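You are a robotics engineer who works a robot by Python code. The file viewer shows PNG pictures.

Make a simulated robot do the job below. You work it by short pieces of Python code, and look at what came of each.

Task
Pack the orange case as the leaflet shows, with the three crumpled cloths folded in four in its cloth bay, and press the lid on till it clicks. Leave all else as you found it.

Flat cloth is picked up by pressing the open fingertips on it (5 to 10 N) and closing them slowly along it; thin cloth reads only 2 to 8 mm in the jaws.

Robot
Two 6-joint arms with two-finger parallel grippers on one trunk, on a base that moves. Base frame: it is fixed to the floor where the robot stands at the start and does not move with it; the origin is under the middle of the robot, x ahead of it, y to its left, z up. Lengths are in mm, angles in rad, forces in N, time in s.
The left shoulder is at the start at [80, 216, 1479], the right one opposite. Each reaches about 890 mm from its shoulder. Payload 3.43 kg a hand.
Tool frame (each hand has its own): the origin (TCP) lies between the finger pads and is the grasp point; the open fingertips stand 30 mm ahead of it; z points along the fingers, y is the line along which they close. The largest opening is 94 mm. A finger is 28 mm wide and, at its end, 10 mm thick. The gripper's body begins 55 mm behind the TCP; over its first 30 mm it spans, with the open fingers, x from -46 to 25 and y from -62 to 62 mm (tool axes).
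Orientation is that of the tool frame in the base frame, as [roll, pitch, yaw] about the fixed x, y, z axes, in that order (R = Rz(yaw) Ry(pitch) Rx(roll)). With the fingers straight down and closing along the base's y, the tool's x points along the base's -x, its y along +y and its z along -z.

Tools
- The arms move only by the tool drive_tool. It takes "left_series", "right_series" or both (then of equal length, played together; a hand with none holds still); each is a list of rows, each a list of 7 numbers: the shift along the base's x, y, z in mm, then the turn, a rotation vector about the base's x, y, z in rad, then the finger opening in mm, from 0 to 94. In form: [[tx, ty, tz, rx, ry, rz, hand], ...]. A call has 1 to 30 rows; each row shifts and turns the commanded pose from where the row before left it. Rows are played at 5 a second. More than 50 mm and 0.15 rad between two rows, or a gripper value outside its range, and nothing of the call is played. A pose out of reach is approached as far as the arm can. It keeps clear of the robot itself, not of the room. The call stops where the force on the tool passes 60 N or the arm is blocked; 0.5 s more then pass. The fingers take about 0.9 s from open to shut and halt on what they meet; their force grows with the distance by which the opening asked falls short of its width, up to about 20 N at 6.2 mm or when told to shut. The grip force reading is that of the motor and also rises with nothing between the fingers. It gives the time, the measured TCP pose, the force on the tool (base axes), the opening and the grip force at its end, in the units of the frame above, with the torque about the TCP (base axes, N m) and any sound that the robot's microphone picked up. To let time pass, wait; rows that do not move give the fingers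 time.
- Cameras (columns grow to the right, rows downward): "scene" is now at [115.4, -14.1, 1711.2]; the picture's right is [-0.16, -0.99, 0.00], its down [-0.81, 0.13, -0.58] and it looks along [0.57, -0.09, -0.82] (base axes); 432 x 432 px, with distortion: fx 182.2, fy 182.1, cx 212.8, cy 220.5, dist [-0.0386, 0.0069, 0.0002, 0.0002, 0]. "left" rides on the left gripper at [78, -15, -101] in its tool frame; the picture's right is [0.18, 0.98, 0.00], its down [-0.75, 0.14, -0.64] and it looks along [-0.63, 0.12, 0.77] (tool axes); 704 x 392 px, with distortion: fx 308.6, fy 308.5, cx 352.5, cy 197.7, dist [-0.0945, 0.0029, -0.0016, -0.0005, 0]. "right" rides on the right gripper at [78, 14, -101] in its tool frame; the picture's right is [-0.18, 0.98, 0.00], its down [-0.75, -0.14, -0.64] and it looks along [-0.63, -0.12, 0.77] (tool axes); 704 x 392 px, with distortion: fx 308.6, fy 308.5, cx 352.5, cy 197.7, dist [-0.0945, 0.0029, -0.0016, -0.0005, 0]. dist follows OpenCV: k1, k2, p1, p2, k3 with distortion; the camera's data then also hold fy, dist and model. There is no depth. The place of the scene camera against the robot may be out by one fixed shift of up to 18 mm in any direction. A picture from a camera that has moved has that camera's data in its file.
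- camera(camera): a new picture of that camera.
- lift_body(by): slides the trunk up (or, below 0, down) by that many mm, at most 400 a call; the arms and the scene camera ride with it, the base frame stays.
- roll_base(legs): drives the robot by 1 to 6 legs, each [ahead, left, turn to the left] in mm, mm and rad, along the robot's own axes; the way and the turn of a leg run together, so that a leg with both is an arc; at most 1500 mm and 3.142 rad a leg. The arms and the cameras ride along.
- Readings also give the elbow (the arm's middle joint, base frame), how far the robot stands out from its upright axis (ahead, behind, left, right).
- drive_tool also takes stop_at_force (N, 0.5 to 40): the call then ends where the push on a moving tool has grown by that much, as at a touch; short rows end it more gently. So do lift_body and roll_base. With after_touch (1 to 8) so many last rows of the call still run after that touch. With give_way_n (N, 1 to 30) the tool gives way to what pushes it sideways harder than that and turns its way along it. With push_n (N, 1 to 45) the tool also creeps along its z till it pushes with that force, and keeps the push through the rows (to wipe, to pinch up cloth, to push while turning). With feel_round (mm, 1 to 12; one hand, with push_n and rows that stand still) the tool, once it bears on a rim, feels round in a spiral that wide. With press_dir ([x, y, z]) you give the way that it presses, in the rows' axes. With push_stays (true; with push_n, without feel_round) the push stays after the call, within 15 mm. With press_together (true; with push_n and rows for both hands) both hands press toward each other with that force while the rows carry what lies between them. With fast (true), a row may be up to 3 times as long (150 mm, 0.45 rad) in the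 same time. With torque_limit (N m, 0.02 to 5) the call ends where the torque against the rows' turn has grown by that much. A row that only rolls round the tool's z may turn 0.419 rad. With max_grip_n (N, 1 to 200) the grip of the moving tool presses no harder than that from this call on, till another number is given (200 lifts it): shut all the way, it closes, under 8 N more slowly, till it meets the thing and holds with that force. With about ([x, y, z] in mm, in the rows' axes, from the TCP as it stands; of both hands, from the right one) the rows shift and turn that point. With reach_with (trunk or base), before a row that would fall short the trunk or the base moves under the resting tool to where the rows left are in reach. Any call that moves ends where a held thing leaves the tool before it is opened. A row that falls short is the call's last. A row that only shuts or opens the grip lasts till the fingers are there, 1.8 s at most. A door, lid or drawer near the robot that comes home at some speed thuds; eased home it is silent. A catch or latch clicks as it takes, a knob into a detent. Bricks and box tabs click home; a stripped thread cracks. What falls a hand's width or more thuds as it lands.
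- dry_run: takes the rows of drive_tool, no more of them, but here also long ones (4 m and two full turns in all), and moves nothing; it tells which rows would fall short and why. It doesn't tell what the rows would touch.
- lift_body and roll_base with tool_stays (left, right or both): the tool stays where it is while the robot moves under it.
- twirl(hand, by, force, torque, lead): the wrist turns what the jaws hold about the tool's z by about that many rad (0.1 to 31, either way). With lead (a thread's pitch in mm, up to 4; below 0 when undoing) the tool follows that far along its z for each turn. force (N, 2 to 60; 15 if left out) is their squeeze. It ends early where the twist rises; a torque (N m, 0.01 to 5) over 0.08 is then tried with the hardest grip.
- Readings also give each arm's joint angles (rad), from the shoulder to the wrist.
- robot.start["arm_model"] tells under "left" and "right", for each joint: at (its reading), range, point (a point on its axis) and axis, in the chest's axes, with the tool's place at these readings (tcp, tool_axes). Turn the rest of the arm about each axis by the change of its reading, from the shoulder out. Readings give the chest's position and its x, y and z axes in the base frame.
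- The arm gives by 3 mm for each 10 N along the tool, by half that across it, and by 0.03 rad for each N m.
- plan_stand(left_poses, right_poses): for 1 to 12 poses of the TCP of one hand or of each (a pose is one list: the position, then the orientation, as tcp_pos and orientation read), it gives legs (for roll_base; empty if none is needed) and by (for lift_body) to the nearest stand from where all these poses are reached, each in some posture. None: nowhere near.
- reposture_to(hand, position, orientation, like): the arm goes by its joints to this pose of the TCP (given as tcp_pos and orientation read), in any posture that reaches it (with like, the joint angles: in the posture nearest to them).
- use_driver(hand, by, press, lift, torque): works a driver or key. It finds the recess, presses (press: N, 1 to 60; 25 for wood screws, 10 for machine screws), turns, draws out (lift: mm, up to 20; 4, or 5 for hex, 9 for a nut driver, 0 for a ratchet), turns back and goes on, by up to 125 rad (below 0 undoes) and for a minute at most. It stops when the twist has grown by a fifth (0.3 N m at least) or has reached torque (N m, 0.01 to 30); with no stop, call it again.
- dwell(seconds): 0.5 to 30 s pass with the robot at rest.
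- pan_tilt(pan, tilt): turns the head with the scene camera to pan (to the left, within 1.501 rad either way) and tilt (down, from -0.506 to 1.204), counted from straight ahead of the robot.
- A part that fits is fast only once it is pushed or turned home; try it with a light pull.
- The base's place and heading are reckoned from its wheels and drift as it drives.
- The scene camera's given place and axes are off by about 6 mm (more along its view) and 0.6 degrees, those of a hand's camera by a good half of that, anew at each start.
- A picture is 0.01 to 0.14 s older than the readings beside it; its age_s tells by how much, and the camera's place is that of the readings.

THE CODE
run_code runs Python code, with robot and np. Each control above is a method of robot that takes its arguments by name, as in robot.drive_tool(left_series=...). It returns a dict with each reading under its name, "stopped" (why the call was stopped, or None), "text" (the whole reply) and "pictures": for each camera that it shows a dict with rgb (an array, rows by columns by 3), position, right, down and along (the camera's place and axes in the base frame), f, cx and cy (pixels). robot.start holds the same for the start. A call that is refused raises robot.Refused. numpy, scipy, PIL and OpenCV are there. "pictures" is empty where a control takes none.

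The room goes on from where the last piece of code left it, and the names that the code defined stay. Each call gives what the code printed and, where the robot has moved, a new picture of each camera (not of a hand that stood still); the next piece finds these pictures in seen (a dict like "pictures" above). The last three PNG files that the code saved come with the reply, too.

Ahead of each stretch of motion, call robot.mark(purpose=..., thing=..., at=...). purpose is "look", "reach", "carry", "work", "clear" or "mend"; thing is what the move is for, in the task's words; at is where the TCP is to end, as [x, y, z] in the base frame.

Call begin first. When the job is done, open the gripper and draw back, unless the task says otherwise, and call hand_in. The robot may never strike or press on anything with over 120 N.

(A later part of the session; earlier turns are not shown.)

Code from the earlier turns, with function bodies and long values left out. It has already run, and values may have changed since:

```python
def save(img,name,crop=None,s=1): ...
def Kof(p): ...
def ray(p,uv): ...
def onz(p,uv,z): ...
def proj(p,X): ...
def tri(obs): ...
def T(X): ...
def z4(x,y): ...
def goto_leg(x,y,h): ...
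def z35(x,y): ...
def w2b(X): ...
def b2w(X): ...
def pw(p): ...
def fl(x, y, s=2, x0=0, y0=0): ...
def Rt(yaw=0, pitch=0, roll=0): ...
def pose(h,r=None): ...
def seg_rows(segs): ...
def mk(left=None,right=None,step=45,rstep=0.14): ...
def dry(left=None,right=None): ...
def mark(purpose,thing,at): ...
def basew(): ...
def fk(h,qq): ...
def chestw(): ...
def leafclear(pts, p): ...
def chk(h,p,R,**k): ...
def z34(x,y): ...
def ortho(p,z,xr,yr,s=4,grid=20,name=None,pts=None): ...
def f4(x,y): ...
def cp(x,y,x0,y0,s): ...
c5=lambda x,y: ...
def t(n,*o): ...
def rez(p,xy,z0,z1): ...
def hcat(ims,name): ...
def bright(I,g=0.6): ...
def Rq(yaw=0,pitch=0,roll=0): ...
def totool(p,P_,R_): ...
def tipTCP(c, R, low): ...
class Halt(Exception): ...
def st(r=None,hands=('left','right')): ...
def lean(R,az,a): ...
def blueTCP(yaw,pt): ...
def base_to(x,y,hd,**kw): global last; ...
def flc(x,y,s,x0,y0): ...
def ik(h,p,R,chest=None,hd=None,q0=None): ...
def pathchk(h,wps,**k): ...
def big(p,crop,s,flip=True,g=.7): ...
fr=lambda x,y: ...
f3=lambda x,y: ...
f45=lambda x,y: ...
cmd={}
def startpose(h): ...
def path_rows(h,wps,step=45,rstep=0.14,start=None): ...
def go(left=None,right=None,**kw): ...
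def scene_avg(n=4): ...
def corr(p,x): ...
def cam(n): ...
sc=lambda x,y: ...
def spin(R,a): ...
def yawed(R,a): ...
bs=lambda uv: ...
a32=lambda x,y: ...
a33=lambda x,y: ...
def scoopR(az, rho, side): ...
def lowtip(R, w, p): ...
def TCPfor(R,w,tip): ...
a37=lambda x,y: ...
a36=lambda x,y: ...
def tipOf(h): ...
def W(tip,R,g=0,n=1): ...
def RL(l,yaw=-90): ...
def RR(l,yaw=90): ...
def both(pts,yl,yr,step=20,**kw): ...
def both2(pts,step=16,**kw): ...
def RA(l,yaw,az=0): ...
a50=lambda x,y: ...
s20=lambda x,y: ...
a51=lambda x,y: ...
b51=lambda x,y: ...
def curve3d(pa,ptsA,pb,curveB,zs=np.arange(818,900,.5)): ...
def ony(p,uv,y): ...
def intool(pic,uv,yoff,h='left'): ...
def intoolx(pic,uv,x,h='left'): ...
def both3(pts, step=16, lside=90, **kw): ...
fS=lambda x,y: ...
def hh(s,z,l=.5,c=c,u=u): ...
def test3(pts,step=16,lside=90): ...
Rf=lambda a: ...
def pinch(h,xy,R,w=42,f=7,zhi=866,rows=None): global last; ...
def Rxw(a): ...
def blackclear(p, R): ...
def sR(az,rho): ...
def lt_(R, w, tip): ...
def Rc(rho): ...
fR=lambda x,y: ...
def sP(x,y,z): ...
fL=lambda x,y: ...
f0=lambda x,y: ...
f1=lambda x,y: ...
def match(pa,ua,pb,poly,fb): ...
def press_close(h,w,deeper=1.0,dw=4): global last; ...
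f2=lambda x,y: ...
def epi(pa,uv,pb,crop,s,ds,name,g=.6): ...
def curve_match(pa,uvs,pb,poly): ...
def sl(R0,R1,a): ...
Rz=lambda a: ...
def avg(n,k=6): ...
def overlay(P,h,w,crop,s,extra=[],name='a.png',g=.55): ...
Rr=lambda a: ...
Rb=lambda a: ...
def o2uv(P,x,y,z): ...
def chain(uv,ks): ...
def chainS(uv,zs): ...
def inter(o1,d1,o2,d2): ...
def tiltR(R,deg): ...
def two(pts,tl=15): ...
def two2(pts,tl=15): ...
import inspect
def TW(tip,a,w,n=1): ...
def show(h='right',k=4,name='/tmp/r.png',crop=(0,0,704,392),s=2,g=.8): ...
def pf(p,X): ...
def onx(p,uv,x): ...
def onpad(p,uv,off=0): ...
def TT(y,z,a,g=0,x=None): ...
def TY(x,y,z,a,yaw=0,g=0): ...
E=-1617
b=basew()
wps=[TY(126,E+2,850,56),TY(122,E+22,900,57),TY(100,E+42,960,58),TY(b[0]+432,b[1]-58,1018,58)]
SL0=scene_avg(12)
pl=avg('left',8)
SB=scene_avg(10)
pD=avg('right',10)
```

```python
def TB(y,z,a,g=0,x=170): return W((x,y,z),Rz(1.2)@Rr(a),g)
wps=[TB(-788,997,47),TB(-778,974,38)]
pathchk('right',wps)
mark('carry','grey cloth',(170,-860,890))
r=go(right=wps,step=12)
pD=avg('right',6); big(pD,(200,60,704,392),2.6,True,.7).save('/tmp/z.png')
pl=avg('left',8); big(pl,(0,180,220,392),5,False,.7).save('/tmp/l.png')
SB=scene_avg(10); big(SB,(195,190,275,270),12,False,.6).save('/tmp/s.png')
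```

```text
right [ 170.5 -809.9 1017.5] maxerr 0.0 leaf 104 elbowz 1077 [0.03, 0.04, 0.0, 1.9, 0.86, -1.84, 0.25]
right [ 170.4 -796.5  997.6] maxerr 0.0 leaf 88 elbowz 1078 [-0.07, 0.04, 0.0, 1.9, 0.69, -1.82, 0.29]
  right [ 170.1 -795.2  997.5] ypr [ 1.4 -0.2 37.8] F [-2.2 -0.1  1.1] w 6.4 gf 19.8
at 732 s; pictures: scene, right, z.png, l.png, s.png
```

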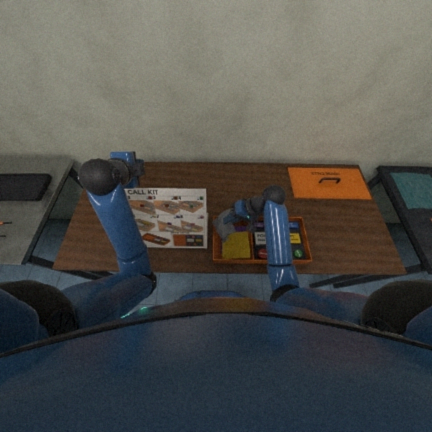

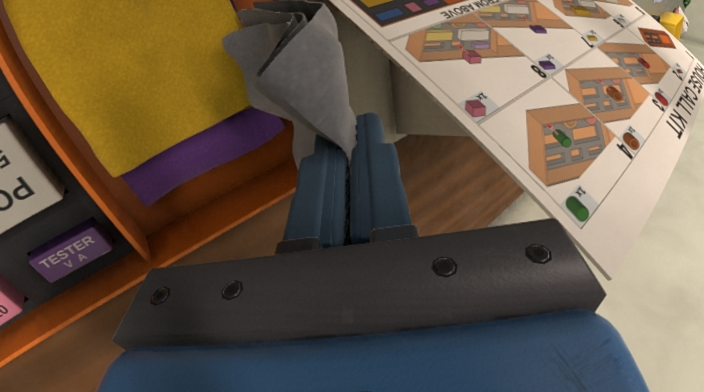

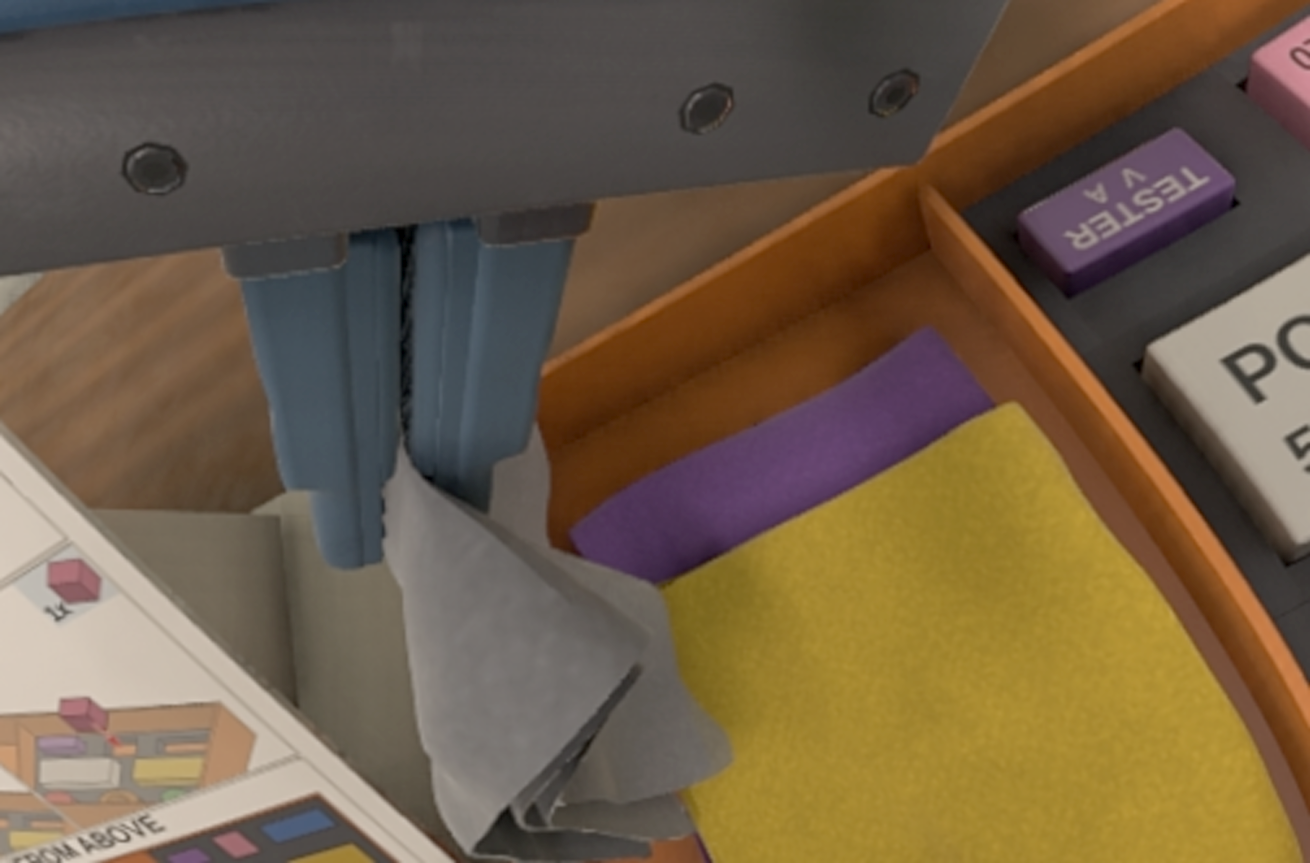

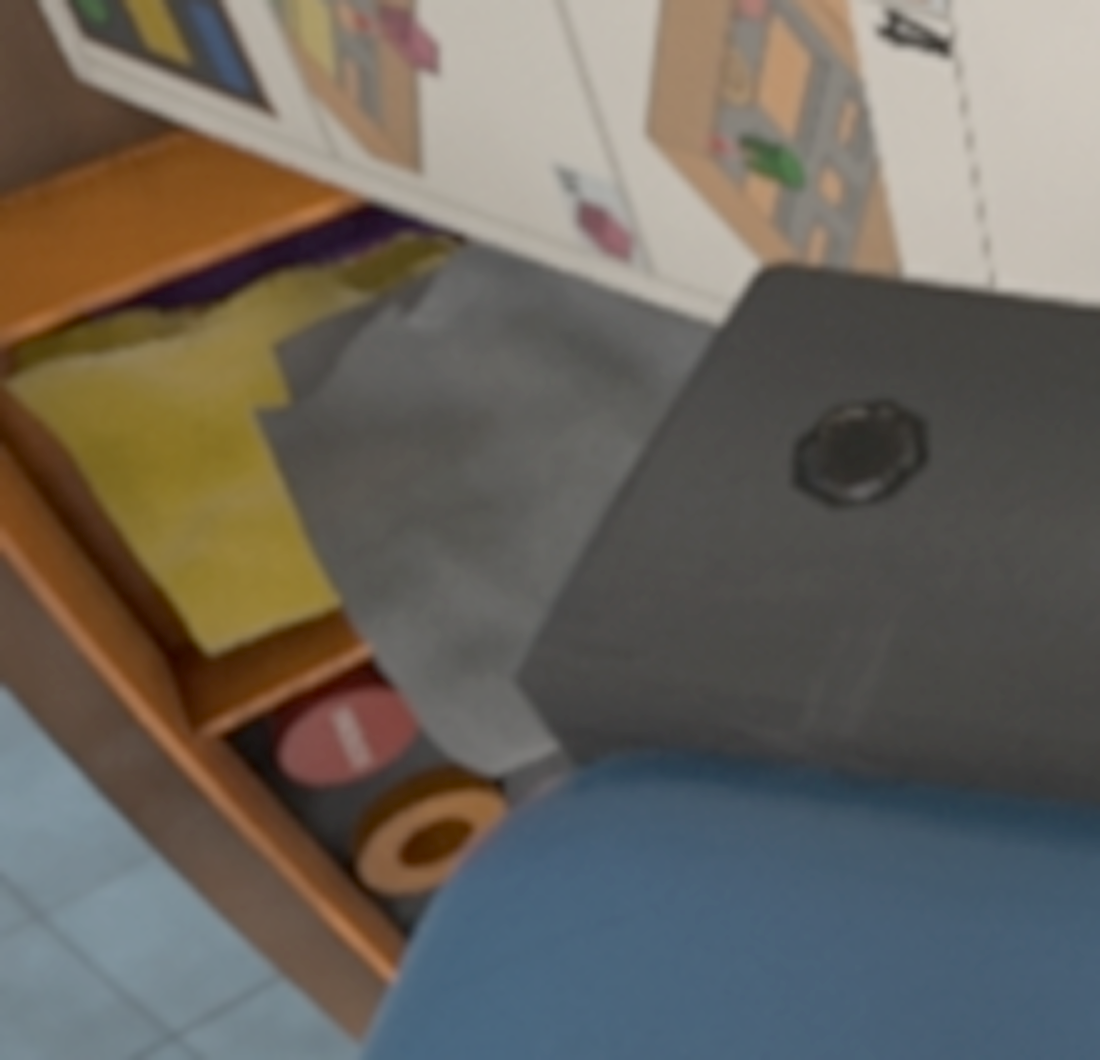

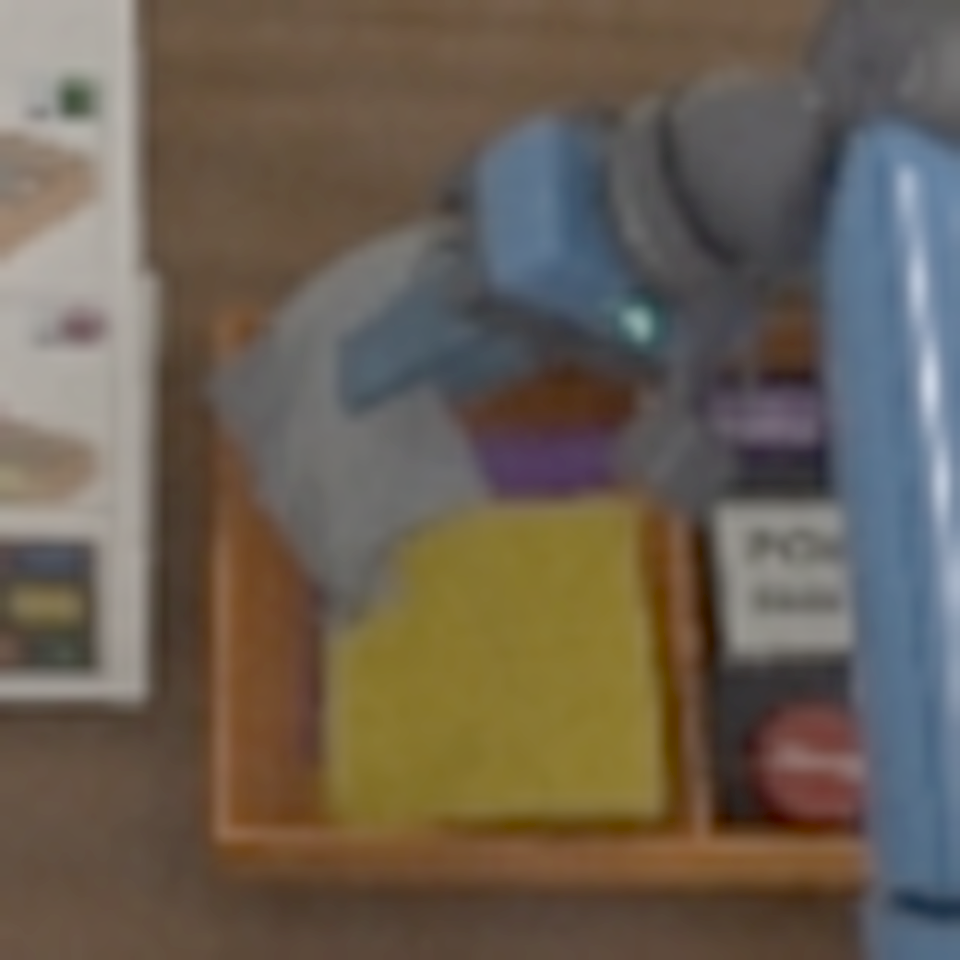

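```python
L3=cp(272,345,0,180,5); L4=cp(252,410,0,180,5)
for nm,l,r_ in (('l3',L3,(695,830)),('l4',L4,(648,852)),('l3b',L3,(730,765))):
    X,res=tri([(pl,l),(pD,fl(*r_,2.6,200,60))]); print(nm,np.round(X),np.round(res,1))
for nm,s_,r_ in (('c1',(400,595),(730,765)),('c4',(345,625),(648,852)),('spine',(495,495),(650,635))):
    X,res=tri([(SB,cp(*s_,195,190,12)),(pD,fl(*r_,2.6,200,60))]); print(nm,np.round(X),np.round(res,1))
for z in (880,900,920,940): print(z,np.round(onz(SB,cp(210,385,195,190,12),z)),np.round(onz(pD,fl(660,590,2.6,200,60),z)))
```

```text
l3 [ 111. -773.  859.] [3. 3.]
l4 [ 105. -769.  885.] [0.2 0.2]
l3b [ 117. -783.  849.] [4.1 4.1]
c1 [ 119. -793.  890.] [2.8 2.8]
c4 [ 106. -771.  895.] [1.6 1.6]
spine [ 123. -816.  983.] [1. 1.]
880 [ 212. -719.  880.] [ 162. -791.  880.]
900 [ 202. -720.  900.] [ 155. -796.  900.]
920 [ 192. -720.  920.] [ 149. -802.  920.]
940 [ 182. -720.  940.] [ 142. -807.  940.]
at 732 s; pictures: none, as the robot has not moved
```

```python
wps=[TB(-765,960,33,x=171),TB(-770,946,32,x=171),TB(-786,929,32,x=171),TB(-812,906,32,x=171)]
w2=[TB(-838,884,30,x=171),TB(-858,864,27,x=171)]
pathchk('right',wps+w2)
r=go(right=wps,step=9)
pD=avg('right',6); big(pD,(200,60,704,392),2.6,True,.7).save('/tmp/z.png')
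pl=avg('left',8); big(pl,(0,180,220,392),5,False,.7).save('/tmp/l.png')
SB=scene_avg(10); big(SB,(195,190,275,270),12,False,.6).save('/tmp/s.png')
```

```text
right [ 171.3 -781.3  985.2] maxerr 0.0 leaf 72 elbowz 1079 [-0.15, 0.05, 0.0, 1.89, 0.59, -1.8, 0.32]
right [ 171.3 -785.9  971.4] maxerr 0.0 leaf 74 elbowz 1078 [-0.14, 0.04, 0.0, 1.86, 0.57, -1.77, 0.29]
right [ 171.3 -801.9  954.4] maxerr 0.0 leaf 88 elbowz 1077 [-0.1, 0.03, 0.0, 1.82, 0.57, -1.75, 0.23]
right [ 171.3 -827.9  931.4] maxerr 0.0 leaf 113 elbowz 1077 [-0.03, 0.01, 0.0, 1.76, 0.57, -1.73, 0.13]
right [ 171.3 -853.   910. ] maxerr 0.0 leaf 138 elbowz 1077 [0.03, 0.01, 0.0, 1.71, 0.53, -1.71, 0.05]
right [ 171.3 -871.6  890.7] maxerr 0.0 leaf 158 elbowz 1077 [0.05, 0.01, 0.0, 1.67, 0.47, -1.69, 0.0]
  right [ 170.8 -827.4  931.8] ypr [ 1.1  0.1 32. ] F [-2.1  1.2  0.2] w 6.4 gf 20.1
at 735 s; pictures: scene, right, z.png, l.png, s.png
```

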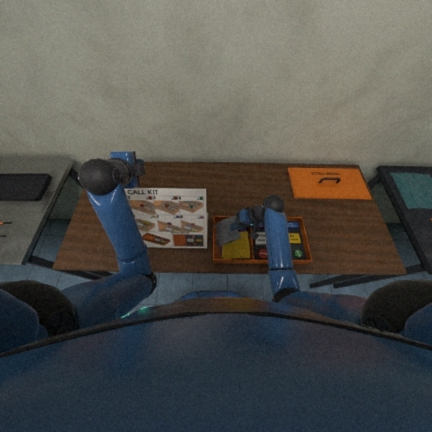

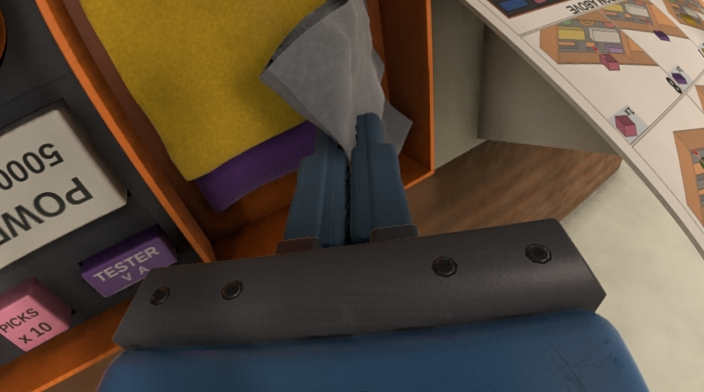

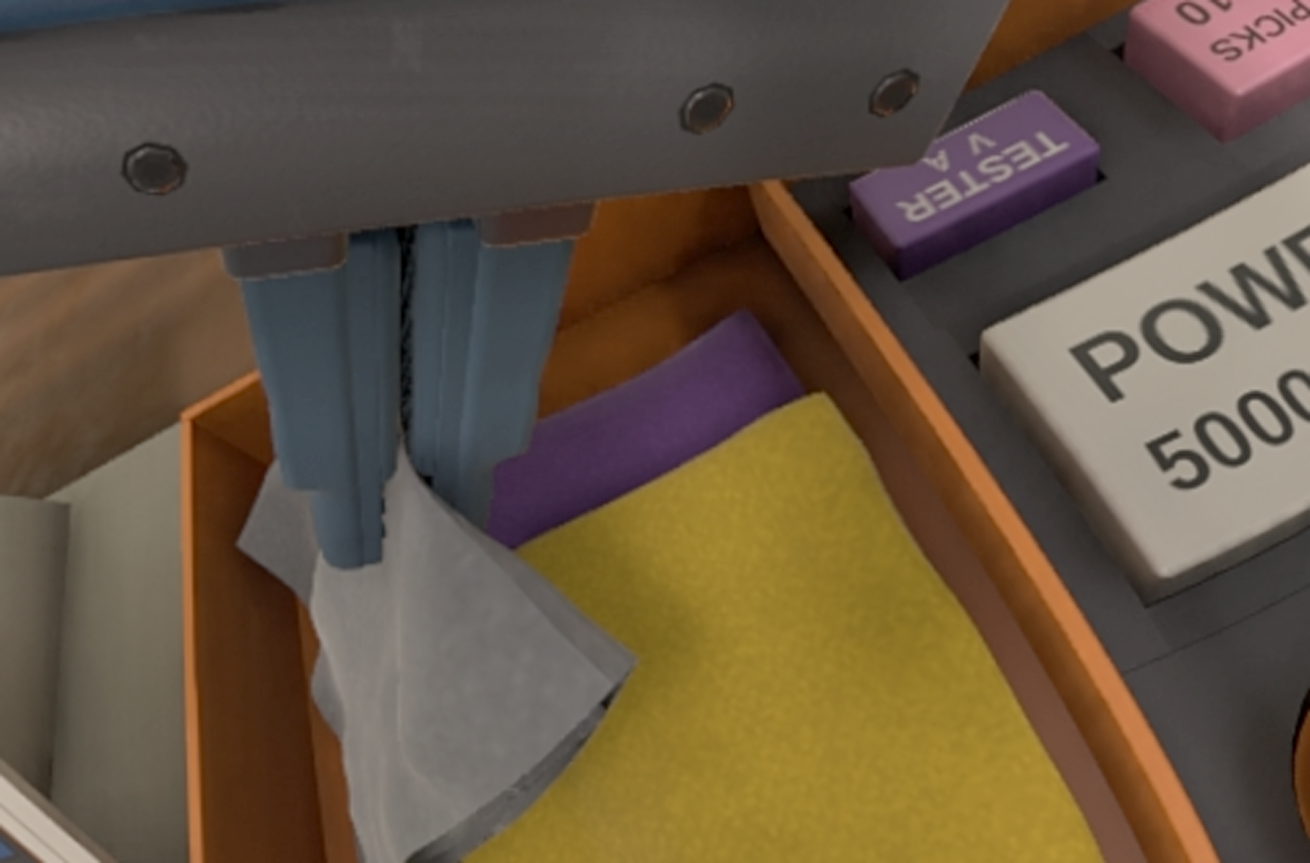

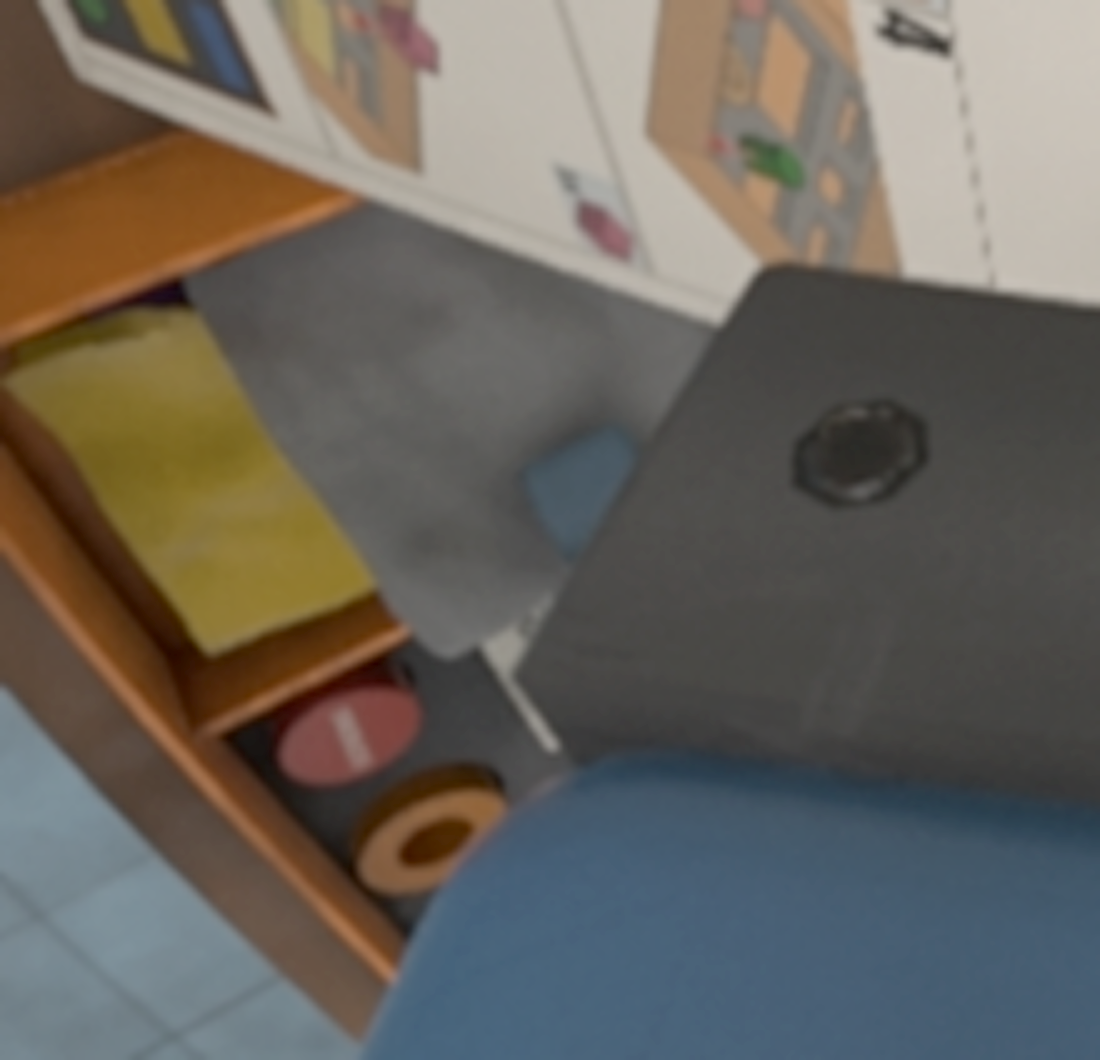

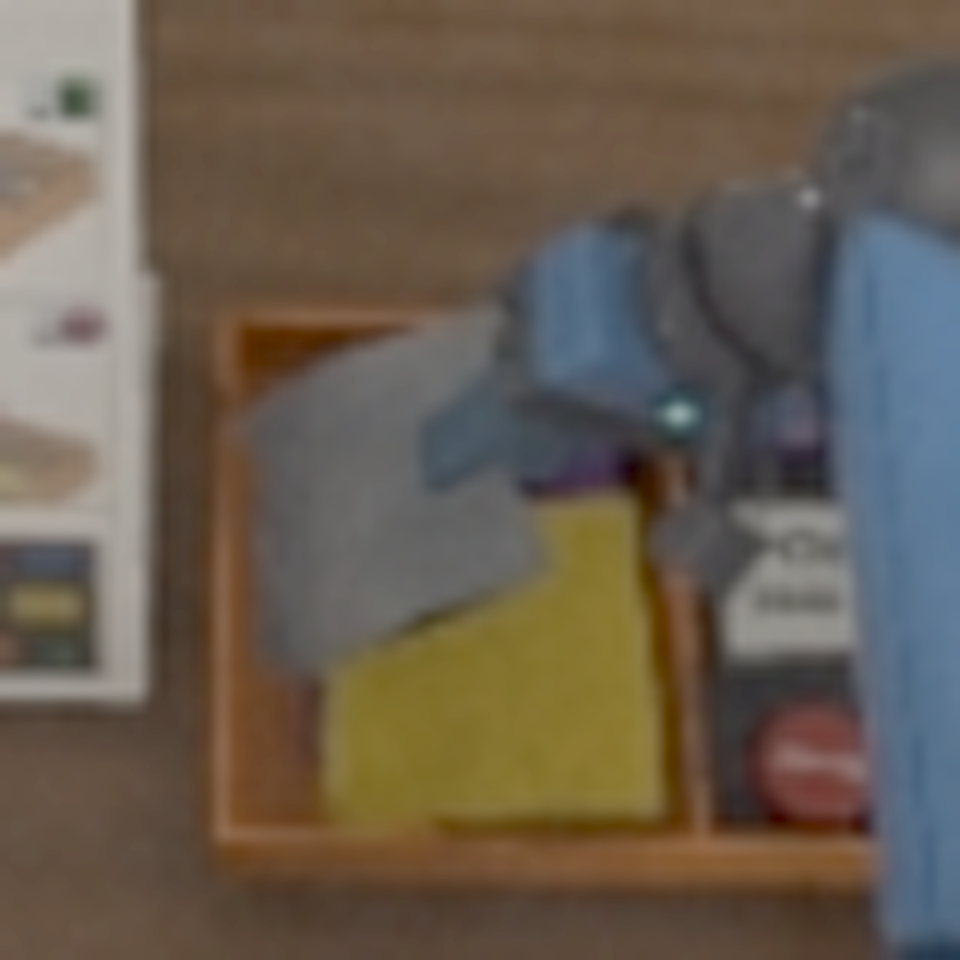

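```python
w2=[TB(-835,885,30,x=171),TB(-850,869,28,x=171),TB(-856,861,27,x=171)]
r=go(right=w2,step=9)
pD=avg('right',6); big(pD,(200,60,704,392),2.6,True,.7).save('/tmp/z.png')
SB=scene_avg(10); big(SB,(195,190,275,270),12,False,.6).save('/tmp/s.png')
```

```text
right [ 171.  -870.2  887.8] ypr [ 1.2 -0.  27. ] F [-1.2  2.2  2.6] w 6.4 gf 19.7
at 737 s; pictures: scene, right, z.png, s.png
```

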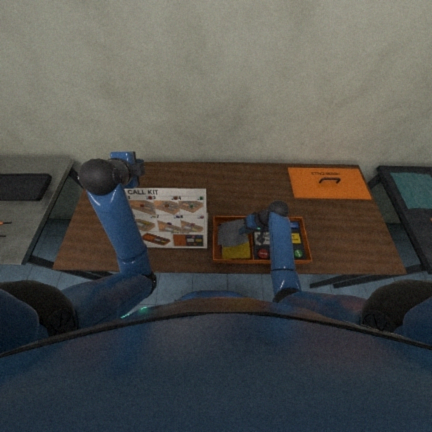

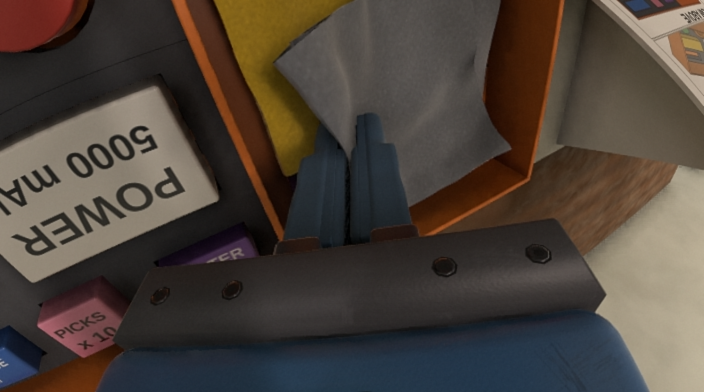

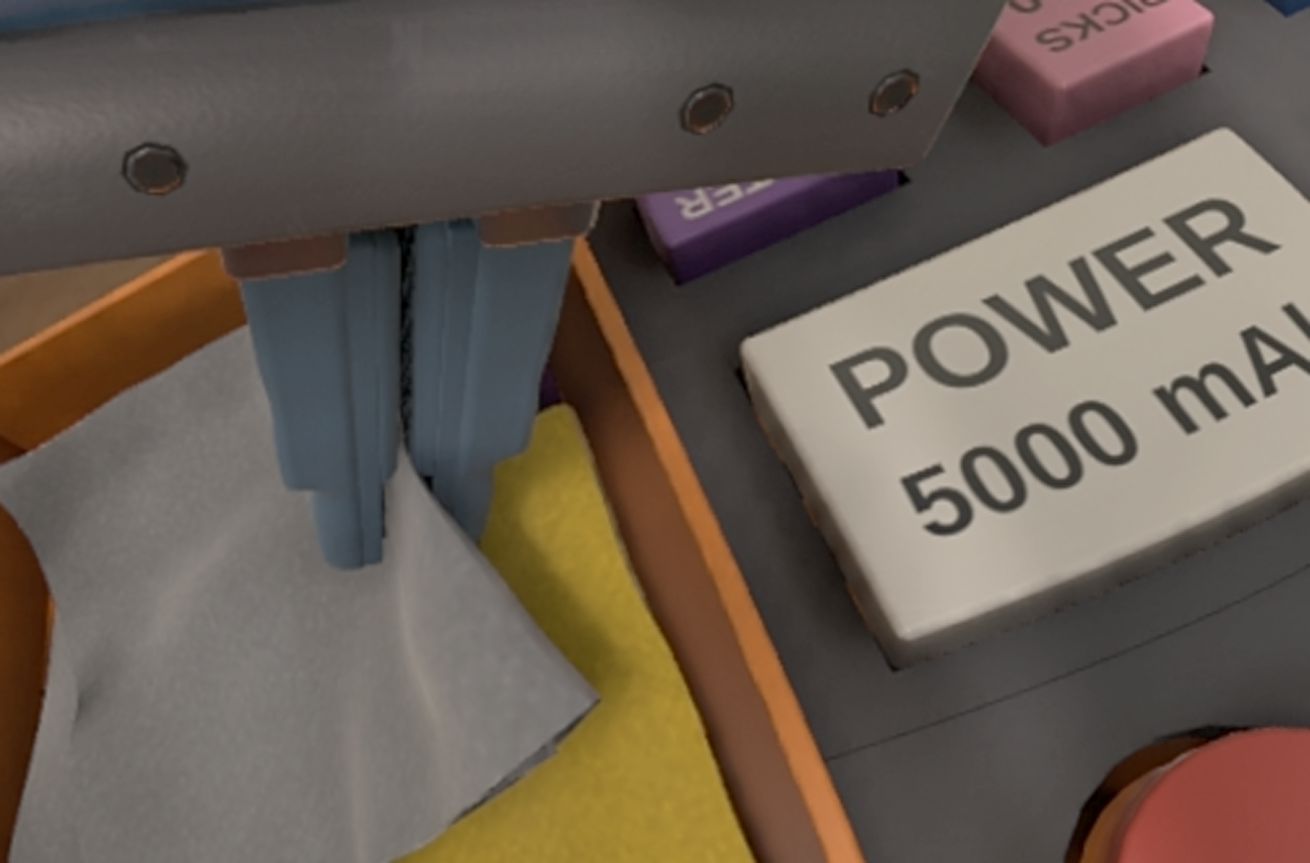

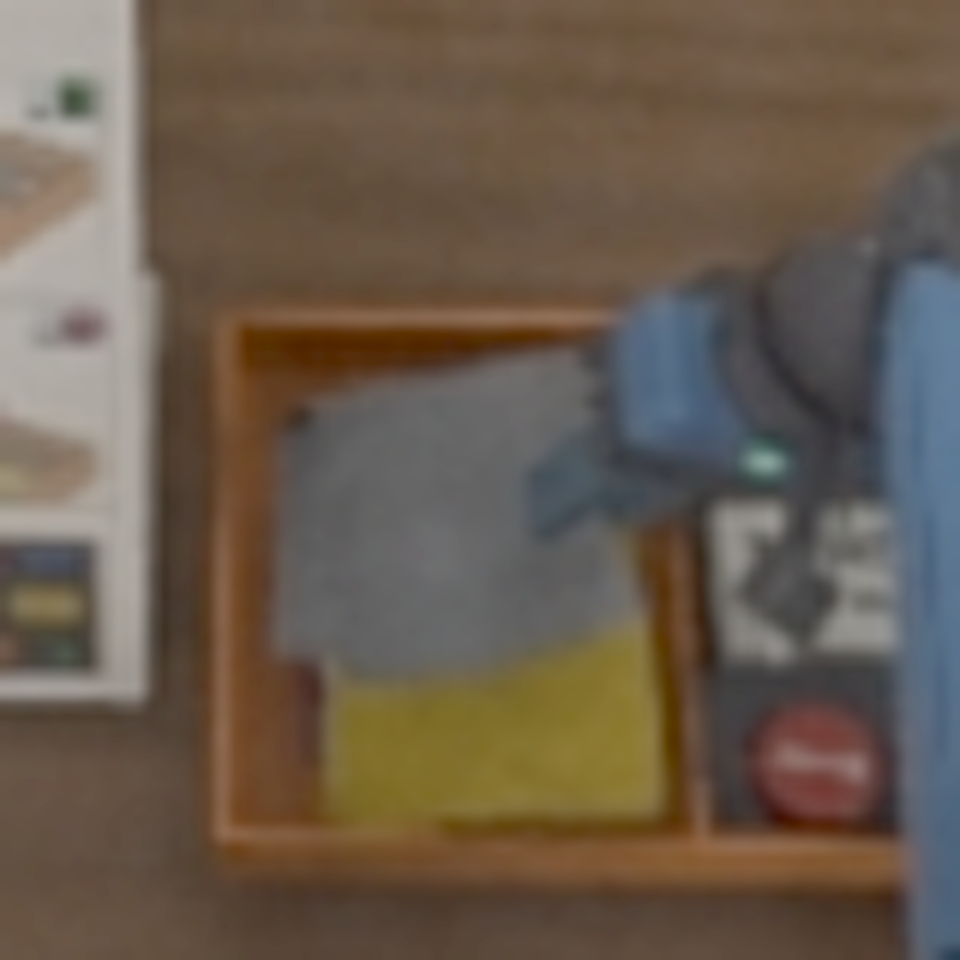

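```python
w3=[TB(-856,861,27,17,x=171),TB(-856,861,26,17,x=171),TB(-861,867,22,17,x=171),TB(-872,894,18,17,x=171),TB(-893,960,12,17,x=171)]
pathchk('right',w3)
mark('clear','grey cloth',w3[-1][0])
r=go(right=w3,step=12)
pD=avg('right',6); big(pD,(0,0,704,392),2,True,.7).save('/tmp/z.png')
SB=scene_avg(10); big(SB,(195,190,275,270),12,False,.6).save('/tmp/s.png')
pl=avg('left',8); big(pl,(0,180,220,392),5,False,.7).save('/tmp/l.png')
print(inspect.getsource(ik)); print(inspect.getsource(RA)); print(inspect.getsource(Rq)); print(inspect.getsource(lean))
```

```text
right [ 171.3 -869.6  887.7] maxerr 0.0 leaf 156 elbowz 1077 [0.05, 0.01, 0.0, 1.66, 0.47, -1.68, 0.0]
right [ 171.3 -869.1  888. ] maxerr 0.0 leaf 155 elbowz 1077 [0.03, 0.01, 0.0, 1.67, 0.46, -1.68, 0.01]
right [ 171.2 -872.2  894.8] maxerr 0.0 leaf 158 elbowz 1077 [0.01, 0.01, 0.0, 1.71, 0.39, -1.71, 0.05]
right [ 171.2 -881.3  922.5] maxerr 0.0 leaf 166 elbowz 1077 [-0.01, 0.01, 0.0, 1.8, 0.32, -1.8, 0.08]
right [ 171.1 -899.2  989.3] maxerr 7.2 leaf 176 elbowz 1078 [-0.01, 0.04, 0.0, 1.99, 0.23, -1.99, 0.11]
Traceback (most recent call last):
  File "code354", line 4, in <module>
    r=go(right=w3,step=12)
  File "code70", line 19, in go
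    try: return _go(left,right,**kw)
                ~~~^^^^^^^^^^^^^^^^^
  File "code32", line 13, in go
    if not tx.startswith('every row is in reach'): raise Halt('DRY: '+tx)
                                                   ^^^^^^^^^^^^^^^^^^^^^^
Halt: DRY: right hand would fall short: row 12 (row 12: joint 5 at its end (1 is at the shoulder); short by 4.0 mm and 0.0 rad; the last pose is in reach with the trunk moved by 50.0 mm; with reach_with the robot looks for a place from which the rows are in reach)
at 737 s; pictures: scene
```

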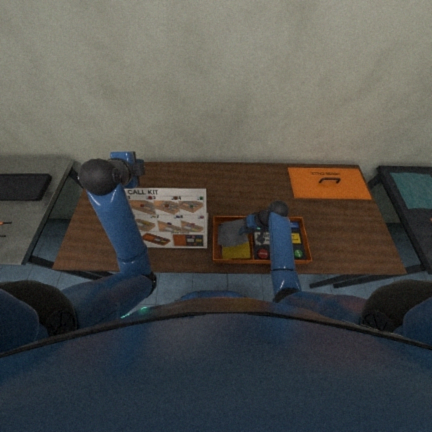

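```python
for by_ in (-1050,-1130,-1200):
  for cz in (1438,1380):
    for l in (0.2,0.35,0.5,0.65):
      for yaw in (-90,):
        R=RA(l,yaw); out=[]
        for p in ((501,-1378,858),(501,-1378,960),(143,-940,980),(143,-940,900)):
            e,q,pts=ik('right',p,R,chest=(-262,by_,cz)); out.append((round(e),round(float(q[3]),2),round(float(q[5]),2),round(pts[3][2])))
        print(by_,cz,l,yaw,out)
```

```text
-1050 1438 0.2 -90 [(58, 0.22, -0.78, 1245), (19, 0.22, -1.02, 1292), (0, 1.71, -1.82, 1096), (0, 1.5, -1.58, 1092)]
-1050 1438 0.35 -90 [(43, 0.22, -0.66, 1239), (1, 0.22, -0.91, 1286), (0, 1.76, -1.72, 1089), (0, 1.55, -1.49, 1086)]
-1050 1438 0.5 -90 [(31, 0.22, -0.53, 1231), (0, 0.68, -0.98, 1210), (0, 1.79, -1.62, 1084), (0, 1.57, -1.39, 1082)]
-1050 1438 0.65 -90 [(22, 0.22, -0.39, 1221), (0, 0.84, -0.88, 1179), (0, 1.79, -1.51, 1081), (0, 1.56, -1.3, 1079)]
-1050 1380 0.2 -90 [(34, 0.22, -0.91, 1213), (3, 0.22, -1.15, 1264), (0, 1.82, -1.99, 1045), (0, 1.66, -1.76, 1036)]
-1050 1380 0.35 -90 [(17, 0.22, -0.8, 1207), (0, 0.71, -1.25, 1181), (0, 1.88, -1.89, 1038), (0, 1.71, -1.66, 1030)]
-1050 1380 0.5 -90 [(3, 0.22, -0.67, 1198), (0, 0.92, -1.19, 1142), (0, 1.91, -1.78, 1031), (0, 1.73, -1.56, 1025)]
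-1050 1380 0.65 -90 [(0, 0.56, -0.68, 1139), (0, 1.05, -1.07, 1116), (0, 1.93, -1.67, 1026), (0, 1.74, -1.46, 1022)]
-1130 1438 0.2 -90 [(51, 0.22, -0.79, 1244), (13, 0.22, -1.03, 1292), (0, 1.45, -1.75, 1122), (0, 1.23, -1.51, 1119)]
-1130 1438 0.35 -90 [(36, 0.22, -0.67, 1238), (0, 0.5, -1.05, 1242), (0, 1.5, -1.68, 1113), (0, 1.28, -1.44, 1111)]
-1130 1438 0.5 -90 [(23, 0.22, -0.53, 1229), (0, 0.78, -1.02, 1195), (0, 1.53, -1.59, 1106), (0, 1.3, -1.37, 1104)]
-1130 1438 0.65 -90 [(14, 0.22, -0.38, 1219), (0, 0.92, -0.9, 1167), (0, 1.54, -1.51, 1100), (0, 1.29, -1.3, 1100)]
-1130 1380 0.2 -90 [(28, 0.22, -0.93, 1212), (0, 0.44, -1.28, 1227), (0, 1.57, -1.91, 1072), (0, 1.4, -1.69, 1062)]
-1130 1380 0.35 -90 [(11, 0.22, -0.81, 1206), (0, 0.81, -1.3, 1166), (0, 1.63, -1.83, 1063), (0, 1.45, -1.61, 1054)]
-1130 1380 0.5 -90 [(0, 0.47, -0.79, 1161), (0, 0.99, -1.21, 1132), (0, 1.66, -1.74, 1054), (0, 1.48, -1.53, 1047)]
-1130 1380 0.65 -90 [(0, 0.69, -0.72, 1122), (0, 1.12, -1.09, 1107), (0, 1.68, -1.65, 1047), (0, 1.48, -1.45, 1041)]
-1200 1438 0.2 -90 [(52, 0.22, -0.79, 1245), (13, 0.22, -1.03, 1292), (0, 1.15, -1.65, 1160), (0, 0.86, -1.38, 1165)]
-1200 1438 0.35 -90 [(37, 0.22, -0.67, 1238), (0, 0.5, -1.05, 1243), (0, 1.21, -1.59, 1149), (0, 0.93, -1.34, 1152)]
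-1200 1438 0.5 -90 [(24, 0.22, -0.53, 1229), (0, 0.77, -1.01, 1195), (0, 1.25, -1.53, 1139), (0, 0.96, -1.29, 1143)]
-1200 1438 0.65 -90 [(14, 0.22, -0.38, 1219), (0, 0.92, -0.9, 1168), (0, 1.25, -1.46, 1132), (0, 0.95, -1.24, 1137)]
-1200 1380 0.2 -90 [(28, 0.22, -0.93, 1212), (0, 0.43, -1.27, 1228), (0, 1.29, -1.81, 1109), (0, 1.09, -1.58, 1101)]
-1200 1380 0.35 -90 [(11, 0.22, -0.81, 1206), (0, 0.8, -1.3, 1166), (0, 1.35, -1.75, 1097), (0, 1.15, -1.53, 1090)]
-1200 1380 0.5 -90 [(0, 0.46, -0.79, 1162), (0, 0.99, -1.21, 1132), (0, 1.39, -1.68, 1087), (0, 1.18, -1.46, 1081)]
-1200 1380 0.65 -90 [(0, 0.68, -0.72, 1122), (0, 1.12, -1.09, 1107), (0, 1.4, -1.6, 1078), (0, 1.18, -1.4, 1074)]
at 737 s; pictures: none, as the robot has not moved
```

```python
RH=RA(.5,90)
for cz in (1370,1350):
  for p in ((501,-1378,858),(501,-1378,930),(143,-940,950),(143,-940,895)):
    e,q,pts=ik('right',p,RH,chest=(-258,-1105,cz)); print(cz,p,round(e),np.round(q,2),np.round(pts[3]))
w3=[TB(-856,861,27,17,x=171),TB(-856,861,26,17,x=171),TB(-861,867,22,17,x=171),TB(-872,894,18,17,x=171),W((185,-885,935),sl(Rr(14),RH,.2),20),W((250,-890,1010),RH,36)]
pathchk('right',w3)
e,q,pts=ik('right',w3[-1][0],RH); print(np.round(pts)); e,q,pts=ik('left',*pose('left')); print(np.round(pts))
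```

```text
1370 (501, -1378, 858) 0 [ 0.1  0.8  0.   0.6  0.1 -0.9 -1.7] [  100. -1348.  1137.]
1370 (501, -1378, 930) 0 [ 0.1  0.7  0.   0.9  0.1 -1.2 -1.7] [   85. -1347.  1120.]
1370 (143, -940, 950) 0 [-1.   0.3  0.   1.7 -0.4 -1.7 -0.7] [ -109. -1203.  1032.]
1370 (143, -940, 895) 0 [-1.   0.2  0.   1.6 -0.4 -1.6 -0.6] [ -115. -1213.  1028.]
1350 (501, -1378, 858) 0 [ 0.1  0.7  0.   0.7  0.1 -1.  -1.7] [   92. -1347.  1108.]
1350 (501, -1378, 930) 0 [ 0.1  0.7  0.   1.   0.1 -1.2 -1.7] [   85. -1347.  1100.]
1350 (143, -940, 950) 0 [-1.   0.3  0.   1.8 -0.4 -1.8 -0.7] [ -106. -1197.  1015.]
1350 (143, -940, 895) 0 [-1.   0.3  0.   1.6 -0.4 -1.6 -0.6] [ -113. -1210.  1009.]
right [ 171.3 -869.6  887.7] maxerr 0.0 leaf 156 elbowz 1077 [0.05, 0.01, 0.0, 1.66, 0.47, -1.68, 0.0]
right [ 171.3 -869.1  888. ] maxerr 0.0 leaf 155 elbowz 1077 [0.03, 0.01, 0.0, 1.67, 0.46, -1.68, 0.01]
right [ 171.2 -872.2  894.8] maxerr 0.0 leaf 158 elbowz 1077 [0.01, 0.01, 0.0, 1.71, 0.39, -1.71, 0.05]
right [ 171.2 -881.3  922.5] maxerr 0.0 leaf 166 elbowz 1077 [-0.01, 0.01, 0.0, 1.8, 0.32, -1.8, 0.08]
right [ 183.2 -889.1  964.7] maxerr 0.0 leaf 169 elbowz 1077 [-0.08, 0.04, 0.0, 1.93, 0.14, -1.89, -0.16]
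right [ 235.6 -890.  1036.3] maxerr 0.0 leaf 174 elbowz 1077 [-0.17, 0.01, 0.0, 2.13, -0.09, -1.65, -1.41]
[[-186. -953. 1541.]
 [-186. -953. 1439.]
 [-184. -953. 1330.]
 [-145. -945. 1077.]
 [ -41. -925. 1100.]
 [ 137. -890. 1216.]
 [ 171. -890. 1155.]]
[[-194. -522. 1541.]
 [-194. -522. 1439.]
 [-175. -520. 1332.]
 [ -93. -511. 1089.]
 [ -14. -502. 1163.]
 [  83. -491. 1355.]
 [ 135. -489. 1309.]]
at 737 s; pictures: none, as the robot has not moved
```

```python
mark('clear','grey cloth',w3[-1][0])
r=go(right=w3[:4],step=12,quiet=True)
r=go(right=w3[4:],step=30)
pD=avg('right',6); big(pD,(0,0,704,392),2,True,.7).save('/tmp/z.png')
SB=scene_avg(10); big(SB,(200,195,325,275),10,False,.6).save('/tmp/s.png')
pl=avg('left',8); big(pl,(0,180,220,392),5,False,.7).save('/tmp/l.png')
```

```text
right [ 236.3 -889.8 1037.8] ypr [ 90.3  -0.3 -28.6] F [-2.6  0.8  0.6] w 36.4 gf 0.0
at 742 s; pictures: scene, right, z.png, s.png, l.png
```

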